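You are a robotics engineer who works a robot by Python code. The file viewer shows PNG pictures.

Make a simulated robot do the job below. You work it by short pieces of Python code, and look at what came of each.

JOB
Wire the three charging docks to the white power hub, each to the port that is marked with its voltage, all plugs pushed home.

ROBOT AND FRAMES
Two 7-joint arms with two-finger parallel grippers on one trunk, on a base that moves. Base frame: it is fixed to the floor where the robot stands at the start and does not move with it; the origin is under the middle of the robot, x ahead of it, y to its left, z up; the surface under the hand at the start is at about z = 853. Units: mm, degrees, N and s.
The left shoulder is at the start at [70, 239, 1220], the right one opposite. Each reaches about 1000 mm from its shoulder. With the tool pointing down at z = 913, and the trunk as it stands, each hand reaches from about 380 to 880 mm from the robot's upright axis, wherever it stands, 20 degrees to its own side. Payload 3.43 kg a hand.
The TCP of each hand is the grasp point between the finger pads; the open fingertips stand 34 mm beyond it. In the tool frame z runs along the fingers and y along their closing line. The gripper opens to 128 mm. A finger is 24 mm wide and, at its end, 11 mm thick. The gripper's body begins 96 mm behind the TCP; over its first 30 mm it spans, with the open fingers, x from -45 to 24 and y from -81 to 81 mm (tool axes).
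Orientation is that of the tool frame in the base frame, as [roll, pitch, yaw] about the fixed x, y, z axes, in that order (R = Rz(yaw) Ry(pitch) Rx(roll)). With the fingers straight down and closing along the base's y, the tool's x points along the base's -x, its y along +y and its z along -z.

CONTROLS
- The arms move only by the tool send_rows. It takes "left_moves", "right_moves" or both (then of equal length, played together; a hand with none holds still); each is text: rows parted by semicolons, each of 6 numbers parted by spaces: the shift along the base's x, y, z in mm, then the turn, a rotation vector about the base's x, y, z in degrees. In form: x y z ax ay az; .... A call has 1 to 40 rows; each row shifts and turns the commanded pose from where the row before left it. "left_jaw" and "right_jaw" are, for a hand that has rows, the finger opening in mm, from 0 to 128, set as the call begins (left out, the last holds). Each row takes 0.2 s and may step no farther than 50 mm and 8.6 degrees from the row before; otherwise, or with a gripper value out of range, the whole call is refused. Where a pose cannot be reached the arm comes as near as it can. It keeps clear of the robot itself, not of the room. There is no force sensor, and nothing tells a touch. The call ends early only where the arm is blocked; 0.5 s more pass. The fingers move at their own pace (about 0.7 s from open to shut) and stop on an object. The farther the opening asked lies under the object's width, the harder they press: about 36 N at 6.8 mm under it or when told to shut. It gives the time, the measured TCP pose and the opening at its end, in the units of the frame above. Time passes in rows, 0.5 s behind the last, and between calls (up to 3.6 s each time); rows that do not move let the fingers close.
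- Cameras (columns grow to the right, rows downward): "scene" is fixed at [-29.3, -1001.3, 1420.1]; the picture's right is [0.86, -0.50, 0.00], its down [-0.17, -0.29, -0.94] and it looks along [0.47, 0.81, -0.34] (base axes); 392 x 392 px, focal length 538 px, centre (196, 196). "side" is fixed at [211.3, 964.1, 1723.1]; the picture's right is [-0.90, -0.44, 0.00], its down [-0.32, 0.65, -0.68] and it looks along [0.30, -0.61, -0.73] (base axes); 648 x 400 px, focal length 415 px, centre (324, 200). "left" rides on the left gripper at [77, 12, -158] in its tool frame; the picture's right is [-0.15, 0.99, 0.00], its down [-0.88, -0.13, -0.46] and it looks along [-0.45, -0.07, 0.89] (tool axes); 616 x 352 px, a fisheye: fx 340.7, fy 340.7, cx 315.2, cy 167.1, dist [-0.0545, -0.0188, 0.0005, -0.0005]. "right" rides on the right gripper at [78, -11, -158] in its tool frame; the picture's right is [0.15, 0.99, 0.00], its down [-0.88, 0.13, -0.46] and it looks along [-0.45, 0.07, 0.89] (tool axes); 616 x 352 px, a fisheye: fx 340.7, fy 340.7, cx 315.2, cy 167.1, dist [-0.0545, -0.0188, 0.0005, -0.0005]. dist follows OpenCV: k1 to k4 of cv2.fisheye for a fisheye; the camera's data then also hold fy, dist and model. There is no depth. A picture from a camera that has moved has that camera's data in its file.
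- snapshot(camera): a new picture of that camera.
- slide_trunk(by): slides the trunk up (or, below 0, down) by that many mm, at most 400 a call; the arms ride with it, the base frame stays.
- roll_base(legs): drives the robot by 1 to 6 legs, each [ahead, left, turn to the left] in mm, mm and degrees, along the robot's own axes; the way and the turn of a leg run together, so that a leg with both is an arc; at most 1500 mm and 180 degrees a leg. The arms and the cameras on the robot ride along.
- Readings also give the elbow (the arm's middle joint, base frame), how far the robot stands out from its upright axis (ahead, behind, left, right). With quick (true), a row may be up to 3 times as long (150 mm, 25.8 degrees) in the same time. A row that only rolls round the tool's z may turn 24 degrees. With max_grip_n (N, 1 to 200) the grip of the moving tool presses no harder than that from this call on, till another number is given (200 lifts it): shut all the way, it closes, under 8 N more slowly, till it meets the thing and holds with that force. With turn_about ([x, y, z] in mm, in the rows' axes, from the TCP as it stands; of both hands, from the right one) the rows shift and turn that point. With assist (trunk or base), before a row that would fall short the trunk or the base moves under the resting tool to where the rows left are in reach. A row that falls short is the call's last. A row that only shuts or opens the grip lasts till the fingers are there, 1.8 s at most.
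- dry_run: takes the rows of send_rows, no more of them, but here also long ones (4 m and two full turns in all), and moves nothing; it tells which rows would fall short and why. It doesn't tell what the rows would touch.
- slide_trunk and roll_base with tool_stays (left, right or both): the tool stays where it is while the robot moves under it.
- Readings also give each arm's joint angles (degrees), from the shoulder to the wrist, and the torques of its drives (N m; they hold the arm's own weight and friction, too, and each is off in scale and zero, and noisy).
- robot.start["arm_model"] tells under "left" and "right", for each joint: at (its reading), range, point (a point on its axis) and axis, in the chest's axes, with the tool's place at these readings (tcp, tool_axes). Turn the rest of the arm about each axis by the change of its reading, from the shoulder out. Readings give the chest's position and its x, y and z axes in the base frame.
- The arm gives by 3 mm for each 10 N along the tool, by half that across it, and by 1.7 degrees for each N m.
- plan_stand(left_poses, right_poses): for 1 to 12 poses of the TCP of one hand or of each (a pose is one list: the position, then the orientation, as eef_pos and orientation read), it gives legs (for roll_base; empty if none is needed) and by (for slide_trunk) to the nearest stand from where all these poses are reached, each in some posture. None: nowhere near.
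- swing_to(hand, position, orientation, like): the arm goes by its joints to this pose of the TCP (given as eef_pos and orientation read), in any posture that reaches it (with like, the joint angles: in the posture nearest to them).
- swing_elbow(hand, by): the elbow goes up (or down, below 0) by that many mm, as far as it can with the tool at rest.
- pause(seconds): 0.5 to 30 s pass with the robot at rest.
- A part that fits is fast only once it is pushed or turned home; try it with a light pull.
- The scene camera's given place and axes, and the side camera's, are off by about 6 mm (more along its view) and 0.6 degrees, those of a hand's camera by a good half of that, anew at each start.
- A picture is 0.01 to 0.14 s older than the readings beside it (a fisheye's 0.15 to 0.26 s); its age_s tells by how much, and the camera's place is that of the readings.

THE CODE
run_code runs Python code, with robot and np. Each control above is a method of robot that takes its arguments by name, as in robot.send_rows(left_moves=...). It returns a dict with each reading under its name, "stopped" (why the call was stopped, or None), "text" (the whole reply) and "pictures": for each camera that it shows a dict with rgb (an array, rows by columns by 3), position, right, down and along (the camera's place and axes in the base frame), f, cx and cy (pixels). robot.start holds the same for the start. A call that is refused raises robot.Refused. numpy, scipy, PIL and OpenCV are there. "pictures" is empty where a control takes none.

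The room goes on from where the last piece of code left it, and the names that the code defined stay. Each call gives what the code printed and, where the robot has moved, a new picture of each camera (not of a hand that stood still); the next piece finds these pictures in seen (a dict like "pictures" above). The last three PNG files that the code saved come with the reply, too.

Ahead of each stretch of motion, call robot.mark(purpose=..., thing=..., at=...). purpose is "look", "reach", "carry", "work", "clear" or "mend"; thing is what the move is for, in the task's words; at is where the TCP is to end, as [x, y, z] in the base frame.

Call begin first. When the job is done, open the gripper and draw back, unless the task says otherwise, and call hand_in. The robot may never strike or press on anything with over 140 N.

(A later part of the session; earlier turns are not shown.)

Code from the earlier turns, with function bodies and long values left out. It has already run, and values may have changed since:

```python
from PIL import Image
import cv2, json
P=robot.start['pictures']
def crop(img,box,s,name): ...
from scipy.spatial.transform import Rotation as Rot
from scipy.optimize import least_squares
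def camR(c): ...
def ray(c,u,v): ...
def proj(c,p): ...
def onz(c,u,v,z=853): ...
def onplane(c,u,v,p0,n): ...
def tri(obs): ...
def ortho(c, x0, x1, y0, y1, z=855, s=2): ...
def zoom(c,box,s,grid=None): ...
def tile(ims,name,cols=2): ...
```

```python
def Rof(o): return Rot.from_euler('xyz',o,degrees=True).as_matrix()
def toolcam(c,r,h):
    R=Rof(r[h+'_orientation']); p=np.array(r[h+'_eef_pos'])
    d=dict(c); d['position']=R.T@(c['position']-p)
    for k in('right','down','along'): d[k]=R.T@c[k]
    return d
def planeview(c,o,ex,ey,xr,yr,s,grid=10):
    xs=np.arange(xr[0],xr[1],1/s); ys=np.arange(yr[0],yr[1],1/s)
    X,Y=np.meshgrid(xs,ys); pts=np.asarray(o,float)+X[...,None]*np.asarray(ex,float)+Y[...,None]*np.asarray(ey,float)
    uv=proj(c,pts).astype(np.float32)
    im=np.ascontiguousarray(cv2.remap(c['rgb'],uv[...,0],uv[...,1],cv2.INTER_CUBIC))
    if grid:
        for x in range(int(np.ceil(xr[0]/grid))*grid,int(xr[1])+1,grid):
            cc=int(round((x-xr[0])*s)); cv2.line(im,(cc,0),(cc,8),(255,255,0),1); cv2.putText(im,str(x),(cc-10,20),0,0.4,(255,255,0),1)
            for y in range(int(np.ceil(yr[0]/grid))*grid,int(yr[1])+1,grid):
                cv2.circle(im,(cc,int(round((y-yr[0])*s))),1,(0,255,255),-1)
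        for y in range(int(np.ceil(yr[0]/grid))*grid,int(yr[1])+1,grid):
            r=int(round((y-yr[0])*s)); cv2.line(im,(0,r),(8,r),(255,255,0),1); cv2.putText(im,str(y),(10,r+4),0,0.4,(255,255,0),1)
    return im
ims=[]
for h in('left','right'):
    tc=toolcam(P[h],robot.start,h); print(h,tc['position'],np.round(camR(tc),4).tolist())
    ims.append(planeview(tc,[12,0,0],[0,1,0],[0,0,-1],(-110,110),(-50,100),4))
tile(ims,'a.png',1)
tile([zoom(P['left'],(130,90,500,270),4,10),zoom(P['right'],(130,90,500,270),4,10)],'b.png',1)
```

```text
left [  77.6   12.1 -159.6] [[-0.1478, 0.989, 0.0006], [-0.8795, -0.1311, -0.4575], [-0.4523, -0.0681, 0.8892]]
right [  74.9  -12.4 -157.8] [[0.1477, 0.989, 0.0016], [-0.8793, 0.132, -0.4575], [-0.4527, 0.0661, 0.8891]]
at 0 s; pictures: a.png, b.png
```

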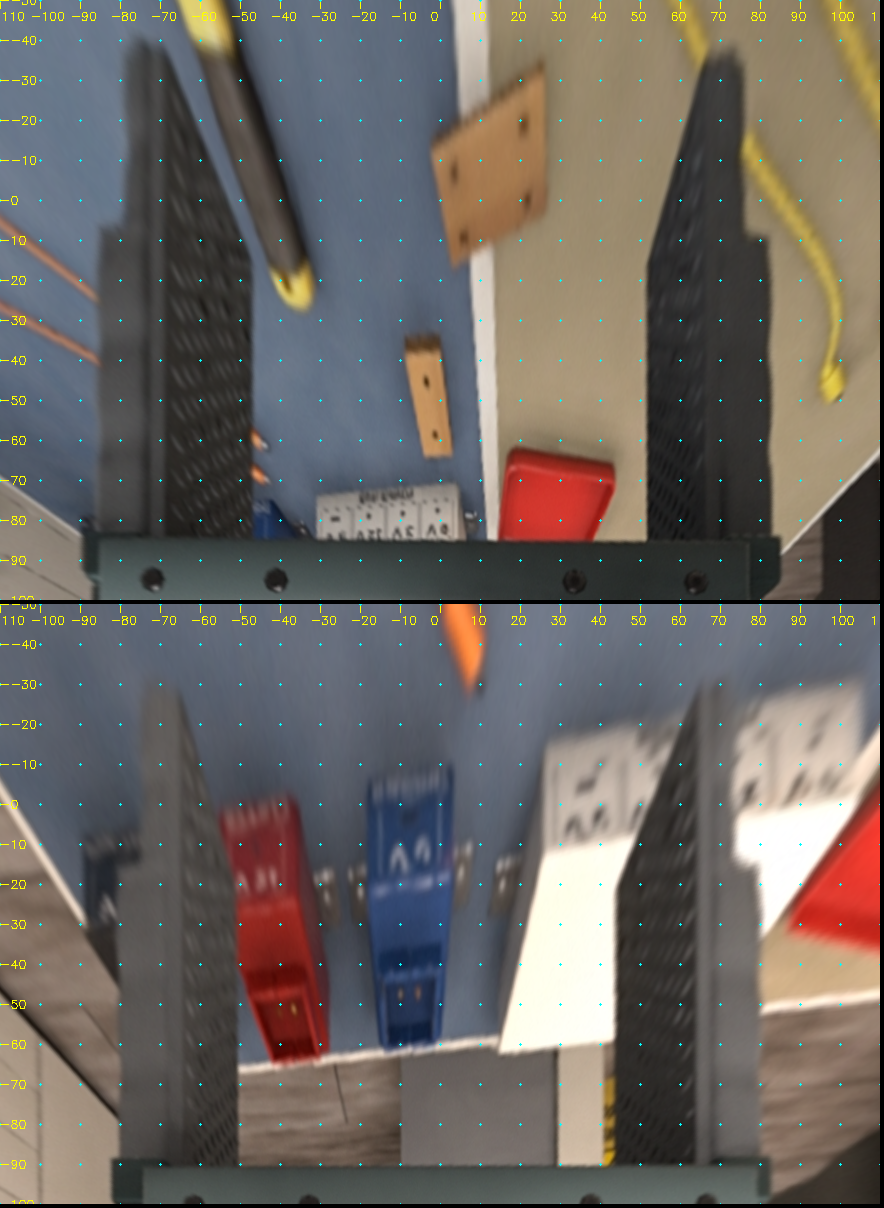

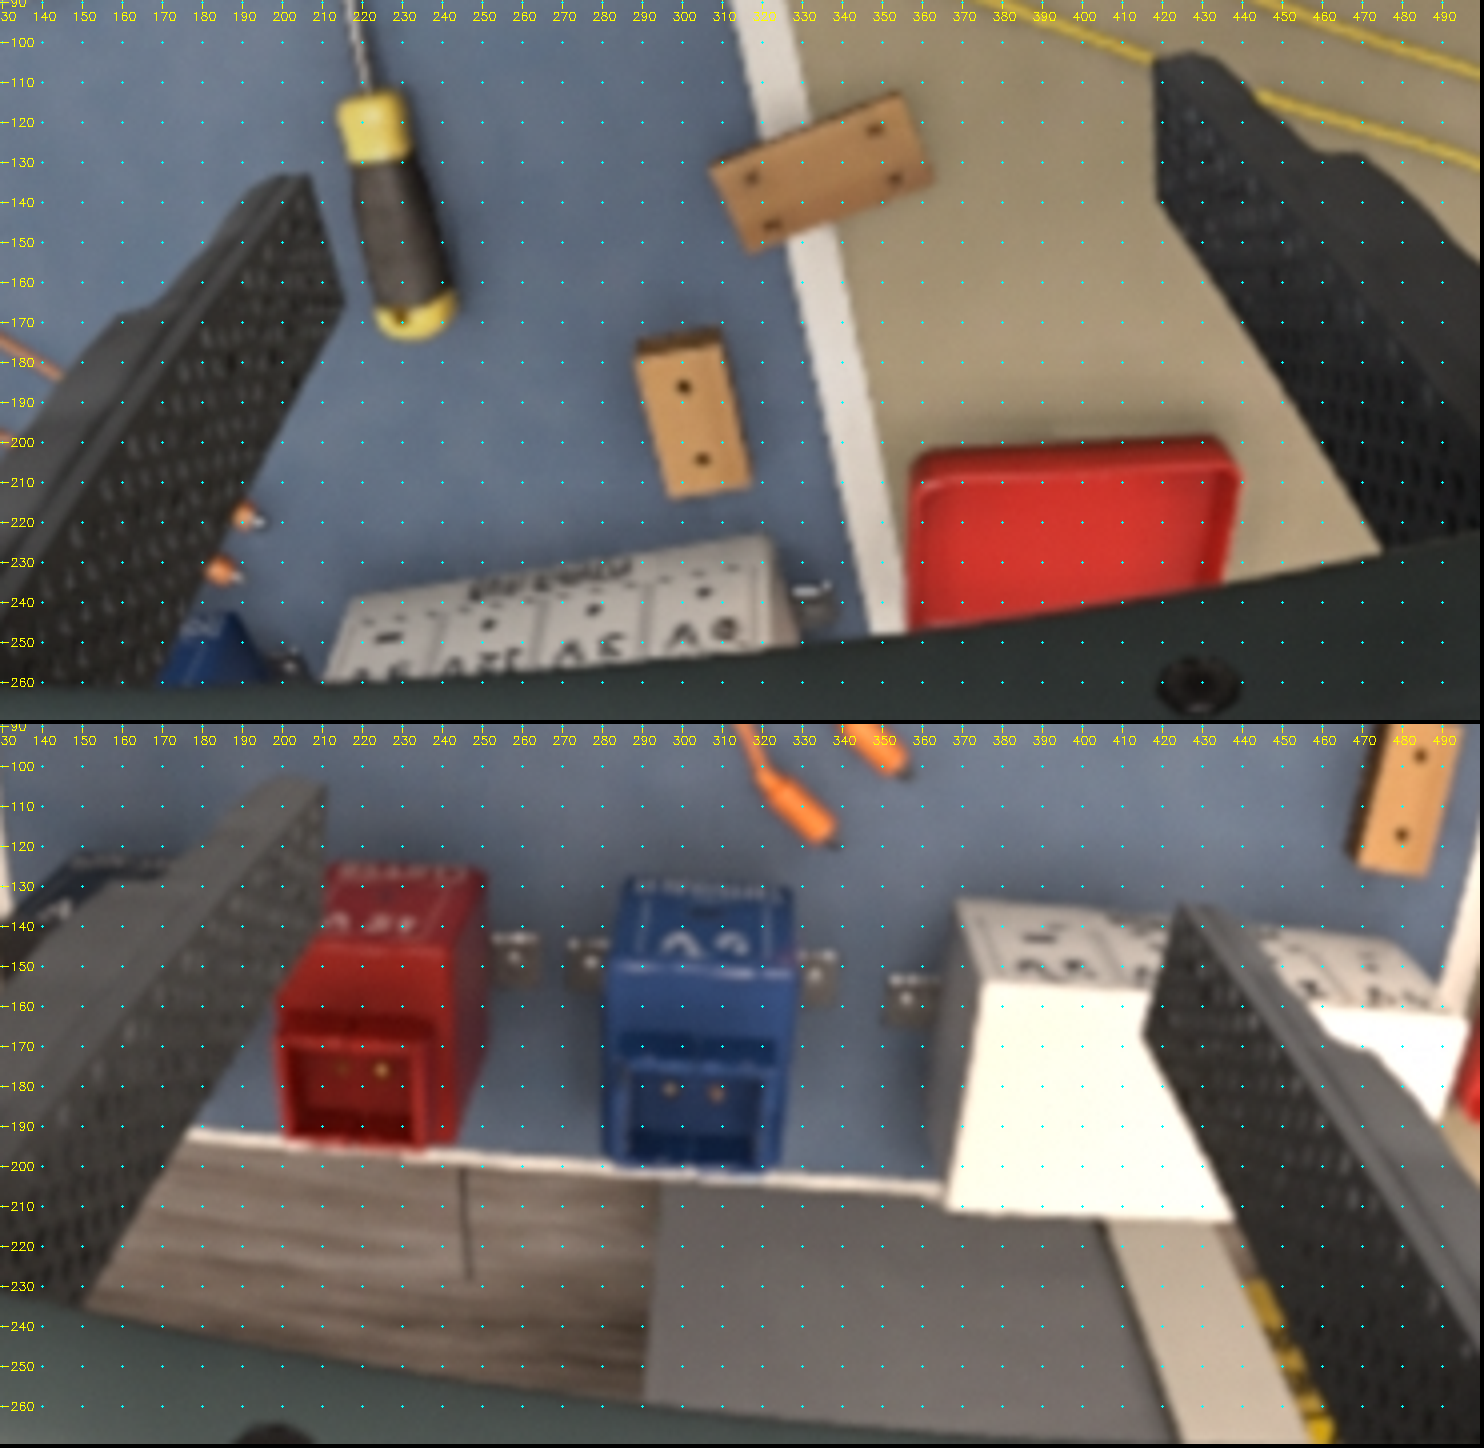

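```python
np.set_printoptions(precision=2,suppress=True,linewidth=150)
for h in ('right','left'):
    s=robot.snapshot(camera=h); print(s['text']); print({k:v for k,v in s['pictures'][h].items() if k!='rgb'})
def mk(c,pos,R):
    d=dict(c); d['position']=np.array(pos,float); d['right'],d['down'],d['along']=R; return d
def orth(M):
    U,_,V=np.linalg.svd(M); return U@V
obsF={'left':[((12,-63.9,34),(206.5,133.5)),((-12,-63.9,34),(215.7,165)),((12,63.9,34),(417.5,104)),((-12,63.9,34),(418.5,140))],
      'right':[((12,-63.9,34),(211,104.5)),((12,63.9,34),(424.5,134.5)),((-12,63.9,34),(415,167))]}
nom={'left':[77,12,-158],'right':[78,-11,-158]}
for h in nom:
    tc=toolcam(P[h],robot.start,h)
    for pos in (nom[h],tc['position']):
        c=mk(tc,pos,orth(camR(tc)))
        print(h,pos,[np.round(proj(c,p)-uv,1) for p,uv in obsF[h]])
```

```text
taken
{'position': array([ 526.6,  -25.6, 1376.8]), 'right': array([-0.15,  0.99,  0.  ]), 'down': array([0.88, 0.13, 0.46]), 'along': array([ 0.45,  0.07, -0.89]), 'f': 340.7, 'cx': 315.2, 'cy': 167.1, 'fy': 340.7, 'dist': array([-0.05, -0.02,  0.  , -0.  ]), 'model': 'fisheye', 'age_s': 0.169}
taken
{'position': array([ 332.5,  335.9, 1358.2]), 'right': array([ 0.15,  0.99, -0.  ]), 'down': array([ 0.88, -0.13,  0.46]), 'along': array([ 0.45, -0.07, -0.89]), 'f': 340.7, 'cx': 315.2, 'cy': 167.1, 'fy': 340.7, 'dist': array([-0.05, -0.02,  0.  , -0.  ]), 'model': 'fisheye', 'age_s': 0.185}
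left [77, 12, -158] [array([4.7, 0.6]), array([5. , 2.7]), array([-1.5,  1.3]), array([-1.2,  1.2])]
left [  77.58   12.14 -159.6 ] [array([5.4, 0.6]), array([5.7, 2.4]), array([-2.4,  1.4]), array([-2.1,  1.1])]
right [78, -11, -158] [array([2.5, 2. ]), array([-6.4,  0.9]), array([-6.5,  1.9])]
right [  74.85  -12.35 -157.79] [array([ 4.8, -2.5]), array([-3.1, -3.2]), array([-3.2, -1.9])]
at 0 s; pictures: none, as the robot has not moved
```

```python
O={'hTFR':dict(scene=(225.5,196),right=(375.5,154),side=(301.5,132.5)),
'hTFL':dict(scene=(181.5,175),side=(270.5,176.5),right=(496.5,163.5)),
'hTBR':dict(scene=(254,188),side=(272,125),right=(366,211)),
'hTBL':dict(scene=(208,169),side=(238.5,167)),
'hBFR':dict(scene=(224.5,224),side=(302.5,153),right=(368,133),left=(217,238.5)),
'hBFL':dict(scene=(181.5,201),side=(273,196),right=(476.5,143.5),left=(321,223)),
'h9':dict(scene=(186.8,192.2),left=(305.3,237.5)),'h3':dict(scene=(196.9,197),left=(278,242)),
'h12':dict(scene=(207,202),left=(251.7,245.5)),'h5':dict(scene=(218,207.2),left=(226.5,249),right=(389.3,143),side=(299,149)),
'w1':dict(left=(300.3,186),right=(484.7,97.5),side=(304.2,198)),'w2':dict(left=(305,204.3),right=(480,117.2),side=(292.5,194.2)),
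'b5':dict(scene=(249.7,222.8),right=(305.5,136.5)),'r12':dict(scene=(284.9,240.2),right=(225.5,133)),
'rBFL':dict(scene=(274.5,250),right=(251,126.5),side=(325,118.5)),'rBFR':dict(scene=(294.5,260),right=(212,124.5)),
'bBFL':dict(scene=(241.3,233),right=(327.5,130),side=(311,139.5)),'bBFR':dict(scene=(258.5,241.5),right=(286,127.5)),
'bTFR':dict(scene=(260.5,210),right=(282.5,149.5),side=(318.5,109)),
'kBFL':dict(scene=(313.5,270),side=(337.5,99.5)),
'kTop':dict(scene=(328,225),side=(332,71)),
'tFR':dict(scene=(161,375.5),left=(11.5,88),side=(471.5,112.5)),
'O2':dict(scene=(230.3,232.8),right=(330,111.5),side=(321,141.7)),'O1':dict(scene=(214.5,232.3),right=(348.5,94.3),side=(326.5,148.7)),
'WA':dict(scene=(115,255),left=(146,79),side=(407,174)),'WB':dict(scene=(103,262),left=(130.5,61.5),side=(420.5,174.3)),
'sd':dict(scene=(89.5,238.5),left=(210.5,50),side=(399,205.5)),
}
names=list(O); cams=['scene','side','left','right']
def pert(c,x):
    dR=Rot.from_rotvec(np.radians(x[3:])).as_matrix()
    return mk(c,c['position']+x[:3],orth(camR(c))@dR.T)
p0=np.array([tri([(P[k],*uv) for k,uv in O[n].items()])[0] for n in names])
def res(x):
    cs={k:pert(P[k],x[6*i:6*i+6]) for i,k in enumerate(cams)}; pts=x[25:].reshape(-1,3); r=[]
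    for n,p in zip(names,pts):
        for k,uv in O[n].items(): r+=list((proj(cs[k],p)-uv)/0.7)
        if n[1:2]=='B' and n[0] in'hrbk' or n=='tFR': r.append((p[2]-x[24])/1.0)
    for i,k in enumerate(cams):
        s=1 if i<2 else .55
        r+=list(x[6*i:6*i+3]/(5*s))+list(x[6*i+3:6*i+6]/(.5*s))
    r.append((x[24]-853)/2)
    return np.array(r)
sol=least_squares(res,np.r_[np.zeros(24),853,p0.ravel()],loss='soft_l1')
print(sol.x[:24].reshape(4,6),sol.x[24],np.sqrt(np.mean(sol.fun**2)))
CS={k:pert(P[k],sol.x[6*i:6*i+6]) for i,k in enumerate(cams)}
PT=dict(zip(names,sol.x[25:].reshape(-1,3)))
for n in names: print(n,PT[n],[np.round(proj(CS[k],PT[n])-uv,1).tolist() for k,uv in O[n].items()])
print('kBFR',onz(CS['scene'],337,282.3,sol.x[24]))
```

```text
[[-1.84 -3.68  2.41 -0.33  0.1  -0.63]
 [-0.56 -1.94 -2.93  0.31  0.27 -0.03]
 [ 0.41  2.17  0.    0.    0.26  0.44]
 [ 0.28 -0.26 -2.39 -0.02 -0.01 -0.08]] 854.1695377350178 0.4047734046356524
hTFR [716.86  89.9  933.67] [[0.1, -0.1], [0.0, -0.0], [0.0, 0.1]]
hTFL [700.54 297.48 935.54] [[-0.3, 0.1], [-0.1, -0.1], [-0.1, 0.0]]
hTBR [815.56  97.71 934.78] [[0.2, 0.2], [0.2, -0.1], [0.2, 0.1]]
hTBL [798.33 305.76 936.46] [[0.1, -0.1], [0.1, 0.1]]
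hBFR [715.69  89.77 854.2 ] [[0.2, -0.1], [0.3, -0.4], [-0.1, 0.1], [0.5, -0.3]]
hBFL [701.11 296.36 854.49] [[0.3, 0.1], [0.1, 0.5], [0.1, 0.3], [-0.2, -0.3]]
h9 [702.56 268.33 891.3 ] [[0.1, -0.1], [0.0, -0.0]]
h3 [706.69 218.49 891.53] [[0.0, -0.0], [0.0, -0.0]]
h12 [709.33 168.89 892.16] [[0.0, -0.0], [0.0, -0.0]]
h5 [712.61 118.52 892.92] [[0.0, 0.0], [-0.1, -0.2], [0.1, 0.0], [-0.2, -0.2]]
w1 [610.48 274.41 870.65] [[0.4, 0.3], [-0.2, -0.3], [0.2, -0.1]]
w2 [646.85 276.33 870.72] [[0.2, 0.1], [-0.1, -0.0], [0.2, -0.0]]
b5 [721.3  -12.39 893.63] [[-0.1, 0.0], [-0.0, 0.0]]
r12 [ 731.88 -136.69  893.43] [[0.2, -0.1], [0.1, -0.1]]
rBFL [ 731.52 -102.65  854.21] [[0.4, -0.2], [0.1, -0.1], [0.1, 0.2]]
rBFR [ 735.94 -169.81  854.54] [[0.3, 0.3], [0.3, -0.1]]
bBFL [721.05  22.24 854.02] [[-0.3, -0.5], [-0.4, 0.2], [0.1, 0.6]]
bBFR [726.   -44.97 854.18] [[-0.1, 0.0], [-0.0, 0.1]]
bTFR [728.22 -43.18 936.19] [[-0.4, 0.4], [-0.0, -0.0], [-0.5, -1.0]]
kBFL [ 741.43 -226.46  854.22] [[0.1, -0.1], [0.1, 0.3]]
kTop [ 767.81 -231.67  959.33] [[0.2, -0.2], [0.2, 0.4]]
tFR [ 286.15 -367.93  853.75] [[-0.2, -0.1], [-0.5, 0.0], [-0.4, -0.3]]
O2 [686.37  21.17 860.84] [[-0.1, 0.2], [0.0, -0.1], [-0.3, -0.4]]
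O1 [654.08  45.17 860.62] [[-0.2, 0.1], [-0.0, 0.0], [-0.1, -0.2]]
WA [384.94  51.39 863.25] [[-0.1, -0.1], [-0.5, 0.1], [-0.3, 1.2]]
WB [348.03  30.32 864.18] [[0.3, -0.1], [0.1, -0.0], [0.3, 0.1]]
sd [366.35 173.54 860.12] [[-0.9, 0.2], [0.0, 0.2], [-0.2, -0.2]]
kBFR [ 746.02 -293.49  854.17]
at 0 s; pictures: none, as the robot has not moved
```

```python
R0=np.array([[-1.,0,0],[0,1,0],[0,0,-1]])
def Rz(a): return Rot.from_euler('z',a,degrees=True).as_matrix()
def RT(psi,pitch=0,roll=0):
    # psi: heading of plug; pitch>0: fingers point forward; roll: about plug axis (+ = right-handed about heading)
    return Rz(psi)@Rot.from_euler('x',roll,degrees=True).as_matrix()@Rot.from_euler('y',-pitch,degrees=True).as_matrix()@R0
MOUNT={'left':np.array([77.5,11.5,-158.]),'right':np.array([77.5,-11.5,-158.])}
cmd={h:[P[h]['position']-R0@MOUNT[h],R0.copy()] for h in MOUNT}
print(cmd)
from scipy.spatial.transform import Slerp
from scipy.interpolate import PchipInterpolator
def mkrows(h,wps,n=None,vmax=42,wmax=7.5,start=None):
    st=start or cmd[h]
    ps=[np.array(st[0],float)]+[np.array(w[0],float) for w in wps]
    Rs=[st[1]]
    for w in wps: Rs.append(w[1] if len(w)>1 and w[1] is not None else Rs[-1])
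    Rs=Rot.from_matrix(np.array(Rs))
    d=[max(np.linalg.norm(ps[i+1]-ps[i])/vmax,np.degrees((Rs[i+1]*Rs[i].inv()).magnitude())/wmax,1e-3) for i in range(len(wps))]
    t=np.r_[0,np.cumsum(d)]; T=t[-1]
    f=PchipInterpolator(t,np.array(ps)); sl=Slerp(t,Rs)
    nn=n or max(1,int(np.ceil(T+(1.2 if T>1.5 else 0))))
    while True:
        w=np.ones(nn)
        if nn>=4: w[0]=.55; w[-1]=.45
        if nn>=8: w[1]=.9; w[-2]=.8
        s=np.r_[0,np.cumsum(w)]/w.sum()*T; s[-1]=T
        pp=f(s); rr=sl(s)
        rows=np.array([np.r_[pp[i+1]-pp[i],np.degrees((rr[i+1]*rr[i].inv()).as_rotvec())] for i in range(nn)])
        if np.linalg.norm(rows[:,:3],axis=1).max()<=49.5 and np.linalg.norm(rows[:,3:],axis=1).max()<=8.5: break
        nn+=1
    return rows,[ps[-1],Rs[-1].as_matrix()]
def txt(rows): return '; '.join(' '.join('%.3f'%v for v in r) for r in rows)
def dry(h,wps,start=None):
    st=start or cmd[h]; rows=[]; p,R=st
    for w in wps:
        R2=w[1] if len(w)>1 and w[1] is not None else R
        rows.append(np.r_[np.array(w[0])-p,np.degrees(Rot.from_matrix(R2@R.T).as_rotvec())]); p,R=np.array(w[0],float),R2
    r=robot.dry_run(**{h+'_moves':txt(rows)}); print(h,r['text']); return r
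dry('right',[([670,5,980],RT(53)),([683,18,890],),([675,0,940],RT(40)),([680,-140,925],RT(4.3)),([720,-137,925],)])
dry('right',[([600,-13,1000],RT(53)),([385,35,950],RT(110)),([385,35,890],),([385,35,950],),([700,-12,925],RT(4.3))])
dry('left',[([640,30,980],RT(53)),([652,43,890],),([650,60,940],RT(40)),([660,165,925],RT(4.3)),([700,168,925],)])
dry('left',[([400,100,1000],RT(53)),([385,35,950],RT(110)),([385,35,890],),([385,35,950],),([700,118,925],RT(4.3)),([700,-12,925],RT(4.3))])
dry('left',[([620,715,950],RT(60)),([620,715,890],),([585,730,890],),([600,500,1200],RT(30)),([690,268,925],RT(4.3)),([600,0,1400],),([730,-260,925],)])
```

```text
{'left': [array([ 410. ,  324.4, 1200.2]), array([[-1.,  0.,  0.],
       [ 0.,  1.,  0.],
       [ 0.,  0., -1.]])], 'right': [array([ 604.1,  -14.1, 1218.8]), array([[-1.,  0.,  0.],
       [ 0.,  1.,  0.],
       [ 0.,  0., -1.]])]}
right every row is in reach
right right hand would fall short: row 2, 4 (row 2: joint 7 at its end (1 is at the shoulder); short by 21.0 mm and 6.0 degrees; another posture of the arm reaches the last pose; with assist the robot looks for a place from which the rows are in reach)
left left hand would fall short: row 1, 2, 3, 4, 5 (row 1: joint 1, 2 at its end (1 is at the shoulder); short by 171.0 mm and 21.0 degrees; another posture of the arm reaches the last pose; with assist the robot looks for a place from which the rows are in reach)
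left left hand would fall short: row 1, 2, 3, 4, 5, 6 (row 1: joint 1, 2 at its end (1 is at the shoulder); short by 39.0 mm and 7.0 degrees; another posture of the arm reaches the last pose; with assist the robot looks for a place from which the rows are in reach)
left left hand would fall short: row 2, 3, 5, 6, 7 (row 2: joint 1, 5 at its end (1 is at the shoulder); short by 45.0 mm and 0.0 degrees; no clear posture reaches the last pose from here; it does with the base 200.0 mm ahead and 0.0 to the left; with assist the robot looks for a place from which the rows are in reach)
at 0 s; pictures: scene, side
```

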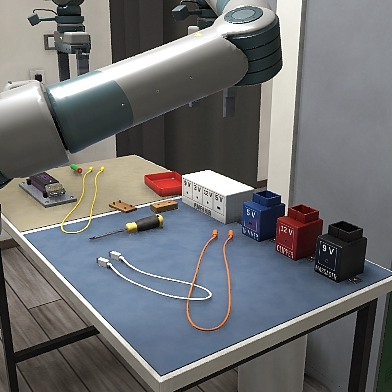

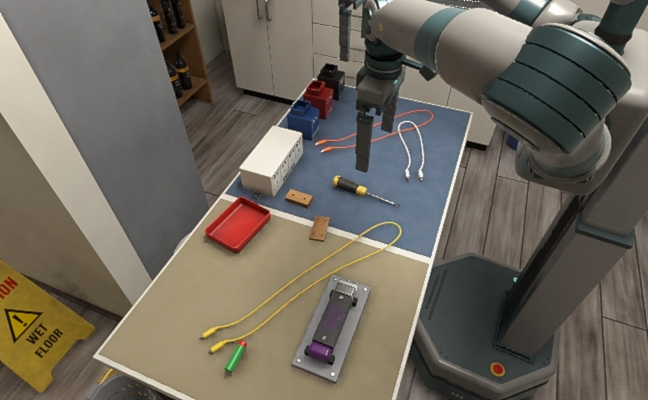

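```python
AM=robot.start['arm_model']
def fk(h,q,chest=(4,0.8,1220),heading=0,full=False):
    m=AM[h]; R=np.eye(3); t=np.zeros(3); pts=[]
    for i in range(7):
        a=np.array(m['axis'][i]); a=a/np.linalg.norm(a); p=np.array(m['point'][i])
        pts.append(R@p+t)
        Ri=Rot.from_rotvec(a*np.radians(q[i]-m['at'][i])).as_matrix()
        t=t+R@(p-Ri@p); R=R@Ri
    C=Rz(heading)@np.array(robot.start['chest axes']).T
    p=C@(R@np.array(m['tcp'])+t)+chest; Rt=C@R@np.array(m['tool_axes']).T
    if full: return p,Rt,np.array(pts)@C.T+chest
    return p,Rt
def ik(h,p,R,q0,chest=(4,0.8,1220),heading=0,wmid=0.0,wq=0.002):
    lo,hi=np.array(AM[h]['range']).T; mid=(lo+hi)/2; q0=np.clip(q0,lo+.1,hi-.1)
    def f(q):
        pp,RR=fk(h,q,chest,heading)
        return np.r_[pp-p,3*np.degrees(Rot.from_matrix(RR@R.T).as_rotvec()),wq*(q-q0),wmid*((q-mid)/(hi-lo)*2)**3]
    s=least_squares(f,q0,bounds=(lo,hi)); return s.x,np.linalg.norm(s.fun[:6])
def iks(h,p,R,n=25,**k):
    lo,hi=np.array(AM[h]['range']).T; rng=np.random.default_rng(0); out=[]
    for _ in range(n):
        q,e=ik(h,np.array(p,float),R,rng.uniform(lo,hi),wmid=1.0,wq=0,**k)
        if e<1 and not any(np.abs(q-o).max()<12 for o in out): out.append(q)
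    for q in out: print('  ',q.round(0),'elbow',fk(h,q,full=True,**k)[2][3].round(0))
    return out
for h,p,a in [('right',(650,42,890),53),('right',(690,168,925),4.3),('right',(385,45,890),110),('left',(650,42,890),53),('left',(385,45,890),110),('left',(700,118,925),4.3),('left',(620,715,890),65)]:
    print(h,p,a); iks(h,p,RT(a),n=14)
```

```text
right (650, 42, 890) 53
   [  87.    6. -101.   74.  -90.   79. -165.] elbow [ 498. -253. 1192.]
   [ 85.   6. -97.  74.  87. -82.  15.] elbow [ 497. -255. 1177.]
right (690, 168, 925) 4.3
   [ 85. -16. -90.  38.  86. -87.  50.] elbow [ 470.  -88. 1183.]
   [  86.  -17.  -96.   38.  -88.   84. -129.] elbow [ 470.  -87. 1192.]
right (385, 45, 890) 110
   [ 103.    2. -119.  122.  -94.   59. -172.] elbow [ 492. -225. 1299.]
   [  88.    8. -104.  122.   80.  -79.    6.] elbow [ 498. -266. 1198.]
left (650, 42, 890) 53
   [ 85.  17. -97.  83.  86. -81. 119.] elbow [ 487.  333. 1181.]
   [  88.   17. -101.   83.  -91.   78.  -61.] elbow [ 489.  330. 1197.]
left (385, 45, 890) 110
   [  89.   21. -107.  132. -102.   78.   43.] elbow [ 481.  360. 1201.]
   [  91.   20. -109.  132.   78.  -76. -137.] elbow [ 483.  357. 1214.]
left (700, 118, 925) 4.3
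   [  90.   22. -101.   76.  -87.   80. -122.] elbow [ 479.  368. 1218.]
   [ 88.  22. -97.  76.  90. -83.  59.] elbow [ 478.  370. 1204.]
left (620, 715, 890) 65
   [ 76.  60. -80.  44.  87. -83.  49.] elbow [ 308.  592. 1167.]
   [ 82.  21.  93.  44. -85. -84.  -1.] elbow [ 453.  423. 1162.]
   [  66.   25.   55.   44.  139.  102. -172.] elbow [ 420.  446. 1083.]
   [  80.   60.  -89.   44.  -88.   81. -131.] elbow [ 309.  593. 1178.]
   [ 100.   29.  139.   44.   41.   63. -172.] elbow [ 433.  466. 1257.]
at 0 s; pictures: none, as the robot has not moved
```

```python
LOG=[]
def record(r,tag=''):
    e=dict(tag=tag,r={k:v for k,v in r.items() if k!='pictures'},cmd={h:[cmd[h][0].copy(),cmd[h][1].copy()] for h in cmd},pics=dict(r.get('pictures') or {}))
    LOG.append(e); return e
def report(r,h):
    p=np.array(r[h+'_eef_pos']); R=Rof(r[h+'_orientation'])
    print(h,'t',r['time_s'],'stopped',r['stopped'],'| cmd',cmd[h][0],'read-cmd',p-cmd[h][0],'rot',np.degrees(Rot.from_matrix(R@cmd[h][1].T).as_rotvec()),'gap',r[h+'_finger_gap'])
    c=(r.get('pictures') or {}).get(h)
    if c is not None:
        Rt=orth(camR(c)).T@CR[h]; print('   cam-derived - cmd',c['position']-Rt@MOUNT[h]-cmd[h][0],'rot',np.degrees(Rot.from_matrix(Rt@cmd[h][1].T).as_rotvec()))
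    print('   q',r[h+'_joint angles'],'tau',r[h+'_joint torques'],'chest',r['chest position'])
CR={h:orth(camR(P[h])@R0) for h in MOUNT}   # rows: camera axes in tool frame
def go(h,wps,jaw=None,tag='',n=None,vmax=42,wmax=7.5,extra=0,**kw):
    rows,end=mkrows(h,wps,n=n,vmax=vmax,wmax=wmax)
    if extra: rows=np.vstack([rows,np.zeros((extra,6))])
    a={h+'_moves':txt(rows)}
    if jaw is not None: a[h+'_jaw']=jaw
    r=robot.send_rows(**a,**kw); cmd[h]=end
    if r['stopped']: print(r['text'])
    report(r,h); record(r,tag); return r
record(robot.start,'start')
robot.mark(purpose='reach',thing='orange cable plug for the 12 V dock',at=[683,17,889])
r=go('right',[([650,-8,1050],RT(28))],jaw=60,tag='o2_a')
print(r['text']); print(r['pictures'].keys())
```

```text
right t 2.5 stopped None | cmd [ 650.   -8. 1050.] read-cmd [-1.2 -1.9  0.3] rot [-0.17 -0.32 -0.2 ] gap 60.3
   q [97.0, 14.2, -90.6, 82.7, -83.8, 91.9, -139.2] tau [28.51, 1.61, 9.38, -1.91, -0.07, -0.37, -0.18] chest [4.5, 1.2, 1219.6]
time_s: 2.5
left_eef_pos: [410.0, 324.2, 1198.4]
left_orientation: [-179.9, -0.1, -179.9]
left_finger_gap: 127.8
left_joint angles: [-13.1, 131.0, 30.0, 127.2, 129.2, -75.5, 47.9]
left_joint torques: [11.83, 13.03, 7.16, -4.72, 0.04, 0.17, -0.05]
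left_elbow: [165.9, 551.9, 1497.9]
right_eef_pos: [648.8, -9.9, 1050.3]
right_orientation: [-179.7, 0.2, -152.2]
right_finger_gap: 60.3
right_joint angles: [97.0, 14.2, -90.6, 82.7, -83.8, 91.9, -139.2]
right_joint torques: [28.51, 1.61, 9.38, -1.91, -0.07, -0.37, -0.18]
right_elbow: [490.6, -313.1, 1271.2]
right joints allow a turn about the tool's z of: [330.0, -30.0]
trunk travel left (down, up): [-700.0, 240.0]
robot x, y, heading: [-0.8, 0.5, 0.0]
stands out: [700.0, 299.0, 640.0, 379.0]
chest position: [4.5, 1.2, 1219.6]
chest axes: [[1.0, 0.0, -0.0037], [0.0, 1.0, -0.0012], [0.0037, 0.0012, 1.0]]
dict_keys([])
at 2 s; pictures: scene, right, side
```

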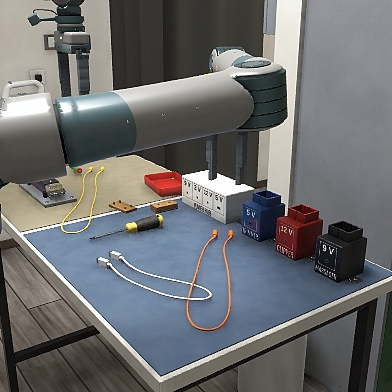

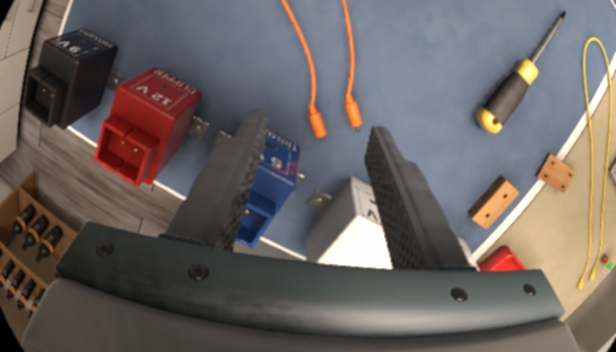

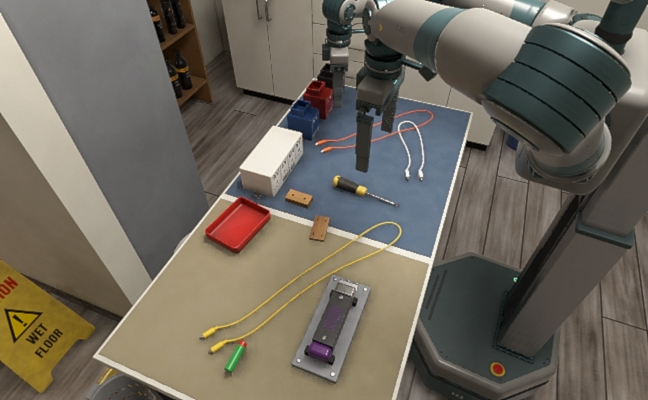

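```python
def campose(c,h):
    Rt=orth(camR(c)).T@CR[h]; return c['position']-Rt@MOUNT[h],Rt
def keep(h=None):
    e=LOG[-1]; e['pics'].update({k:v for k,v in seen.items() if k in('scene','side') or k==h or h is None})
    if h:
        p,Rt=campose(seen[h],h)
        print(len(LOG)-1,'cam-derived - cmd',p-cmd[h][0],'rot',np.degrees(Rot.from_matrix(Rt@cmd[h][1].T).as_rotvec()),' read-cam',np.array(e['r'][h+'_eef_pos'])-p)
        return seen[h]
c=keep('right')
for n in('O1','O2','w1','w2','hBFR','r12','rBFL'): print(n,proj(c,PT[n]))
Image.fromarray(zoom(c,(270,70,400,200),8,10)).save('a.png')
Image.fromarray(zoom(c,(20,20,230,150),7,10)).save('b.png')
```

```text
1 cam-derived - cmd [-0.56 -3.13 -0.86] rot [-0.12 -0.13 -0.21]  read-cam [-0.64  1.23  1.16]
O1 [355.39 115.43]
O2 [319.59 125.58]
w1 [504.7  195.77]
w2 [487.37 215.33]
hBFR [351.38 174.89]
r12 [167.69  87.81]
rBFL [205.42  94.4 ]
at 2 s; pictures: a.png, b.png
```

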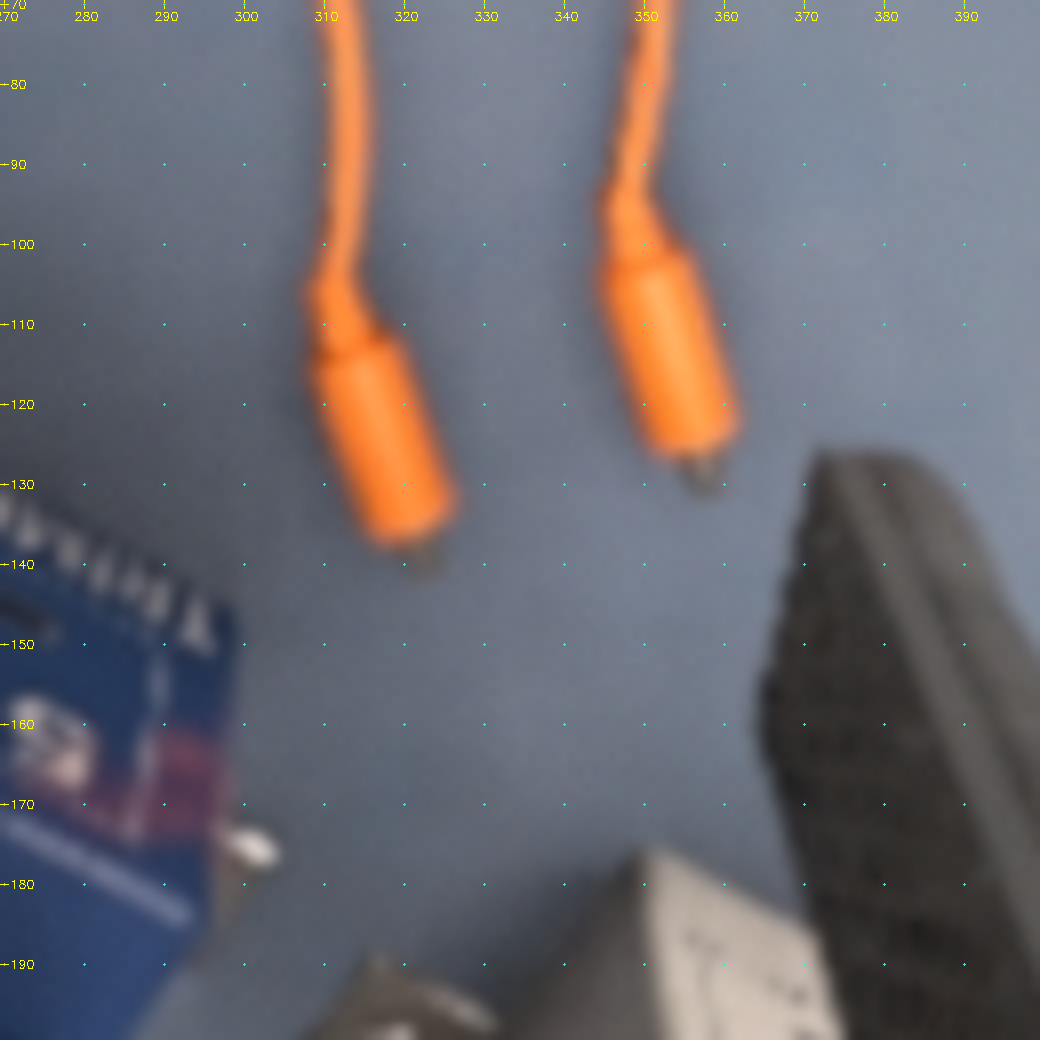

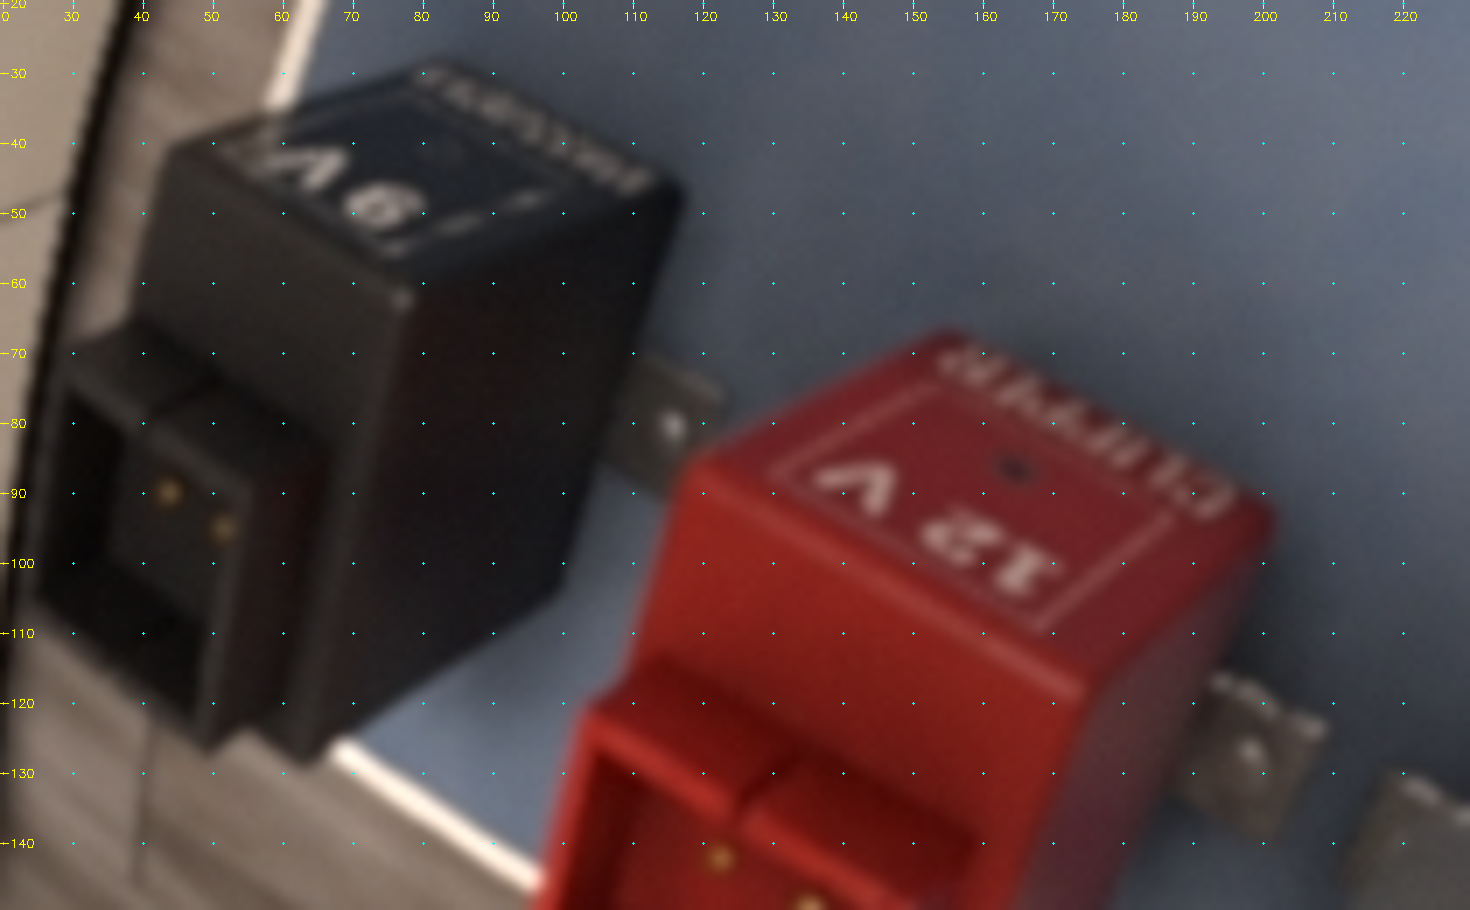

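```python
for nm,(a,b,t) in dict(O2=((314,112.8),(321,135.3),(322.7,141.5)),O1=((350.3,102),(356.3,125),(357.7,131.5))).items():
    A=onz(c,*a,862);B=onz(c,*b,862);T=onz(c,*t,860); d=B-A
    print(nm,A,B,T,np.linalg.norm(d),np.degrees(np.arctan2(d[1],d[0])))
Image.fromarray(ortho(c,620,740,-30,90,z=860,s=8)).save('a.png')
```

```text
O2 [677.86   7.44 862.  ] [694.24  28.84 862.  ] [699.69  35.26 860.  ] 26.9499384172389 52.559820922757126
O1 [645.27  31.04 862.  ] [661.79  52.38 862.  ] [667.24  59.03 860.  ] 26.98298181709898 52.25947522317576
at 2 s; pictures: a.png
```

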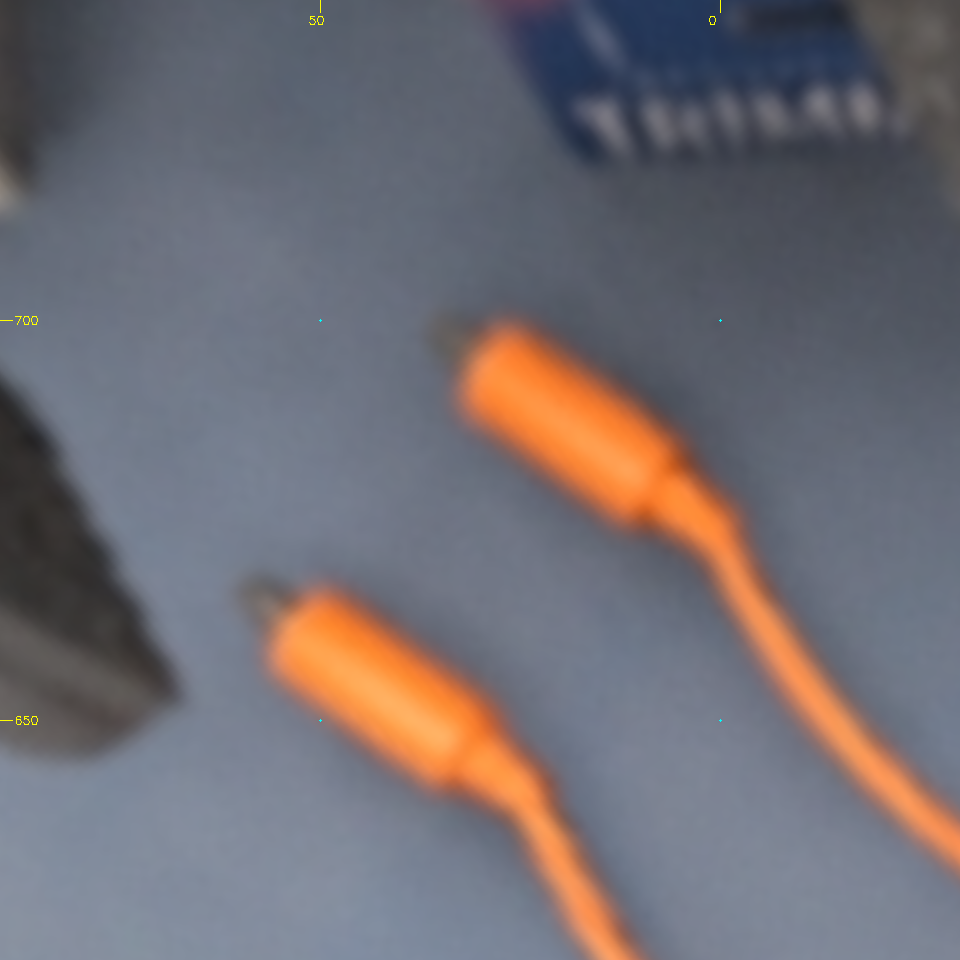

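```python
r=go('right',[([676,12,985],RT(48)),([682.5,17,920],RT(52.5))],jaw=26,tag='o2_b')
```

```text
right t 4.2 stopped None | cmd [682.5  17.  920. ] read-cmd [-1.6 -1.5  0.1] rot [-0.  -0.  -0.1] gap 26.5
   q [86.8, 8.5, -94.6, 71.8, -91.6, 84.0, -169.0] tau [29.24, 0.22, 8.98, -0.81, -0.08, -0.56, -0.21] chest [4.7, 1.4, 1219.6]
at 4 s; pictures: scene, right, side
```

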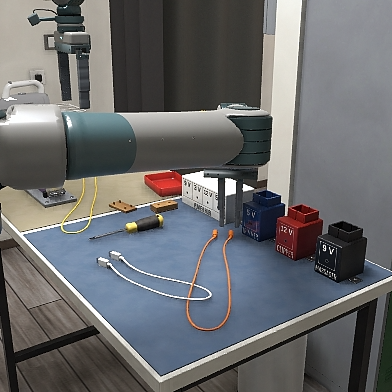

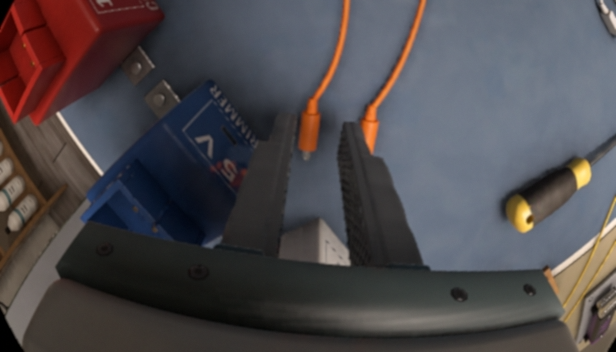

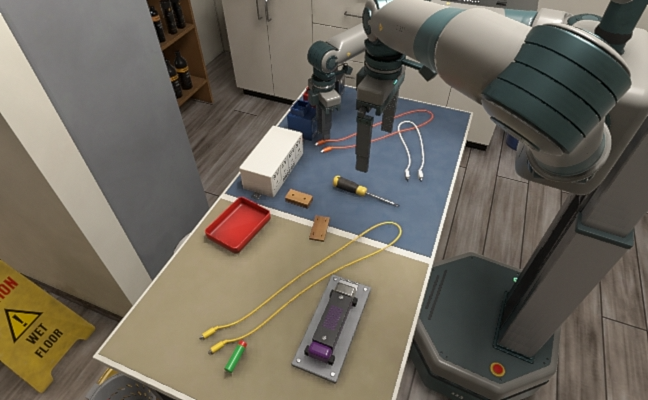

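```python
c=keep('right')
Image.fromarray(zoom(c,(250,60,390,200),8,10)).save('a.png')
for n in('O1','O2','w1','w2','hBFR','r12','rBFL'): print(n,proj(c,PT[n]))
```

```text
2 cam-derived - cmd [-0.32 -1.63 -0.23] rot [-0.07  0.07 -0.02]  read-cam [-1.28  0.13  0.33]
O1 [371.08 140.91]
O2 [313.89 133.7 ]
w1 [488.27 300.73]
w2 [459.24 315.85]
hBFR [323.74 217.1 ]
r12 [121.  -16.5]
rBFL [169.47  18.53]
at 4 s; pictures: a.png
```

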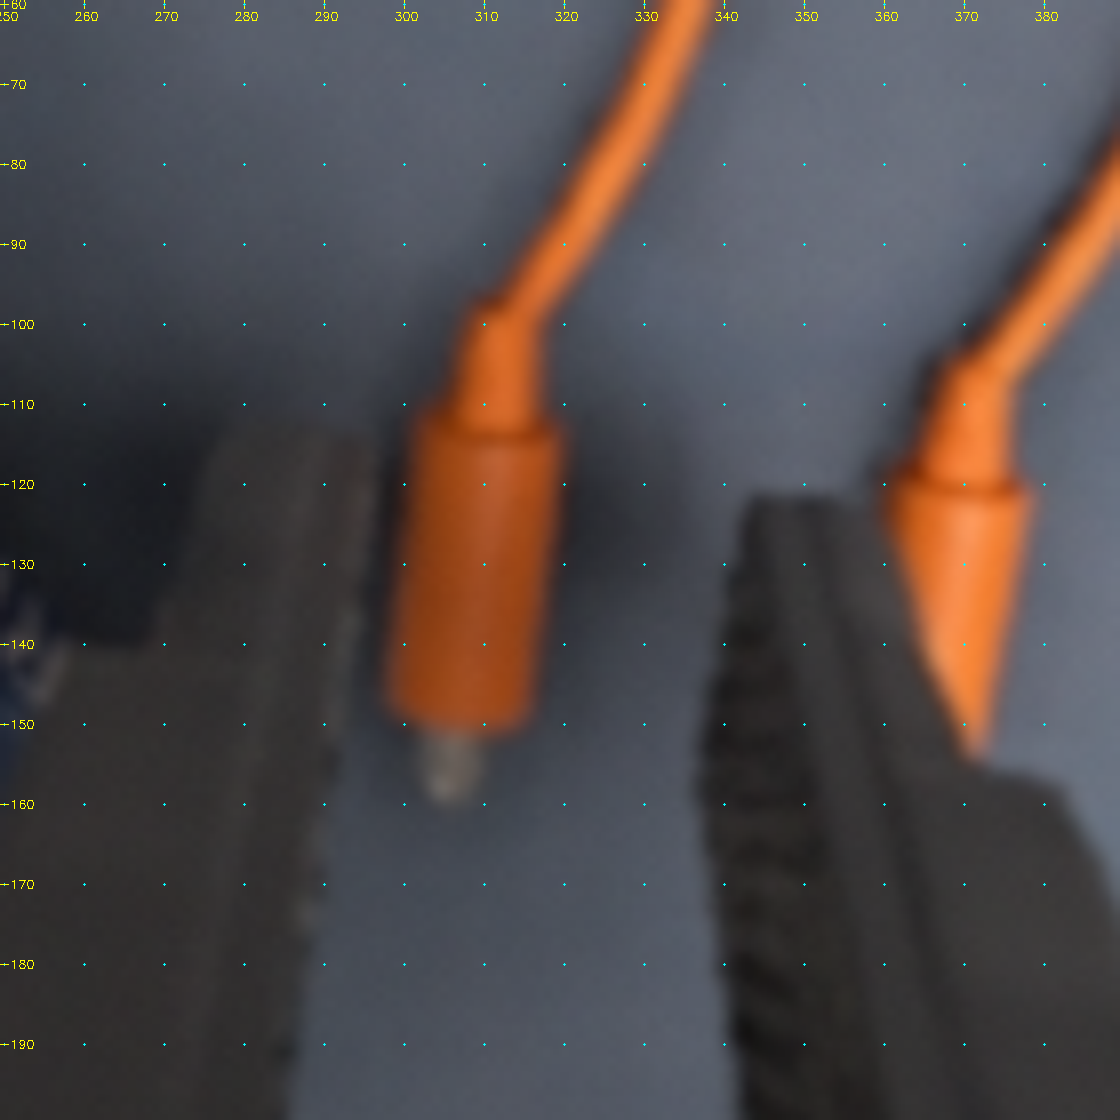

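```python
c0,c1,c2=[LOG[i]['pics']['right'] for i in range(3)]
Image.fromarray(zoom(c2,(0,0,300,230),5,10)).save('a.png')
Image.fromarray(zoom(c1,(100,90,400,260),5,10)).save('b.png')
tile([zoom(c1,(460,0,616,250),4,10),zoom(c2,(460,0,616,250),4,10),zoom(c0,(410,0,550,140),4,10)],'c.png',3)
```

```text
at 4 s; pictures: a.png, b.png, c.png
```

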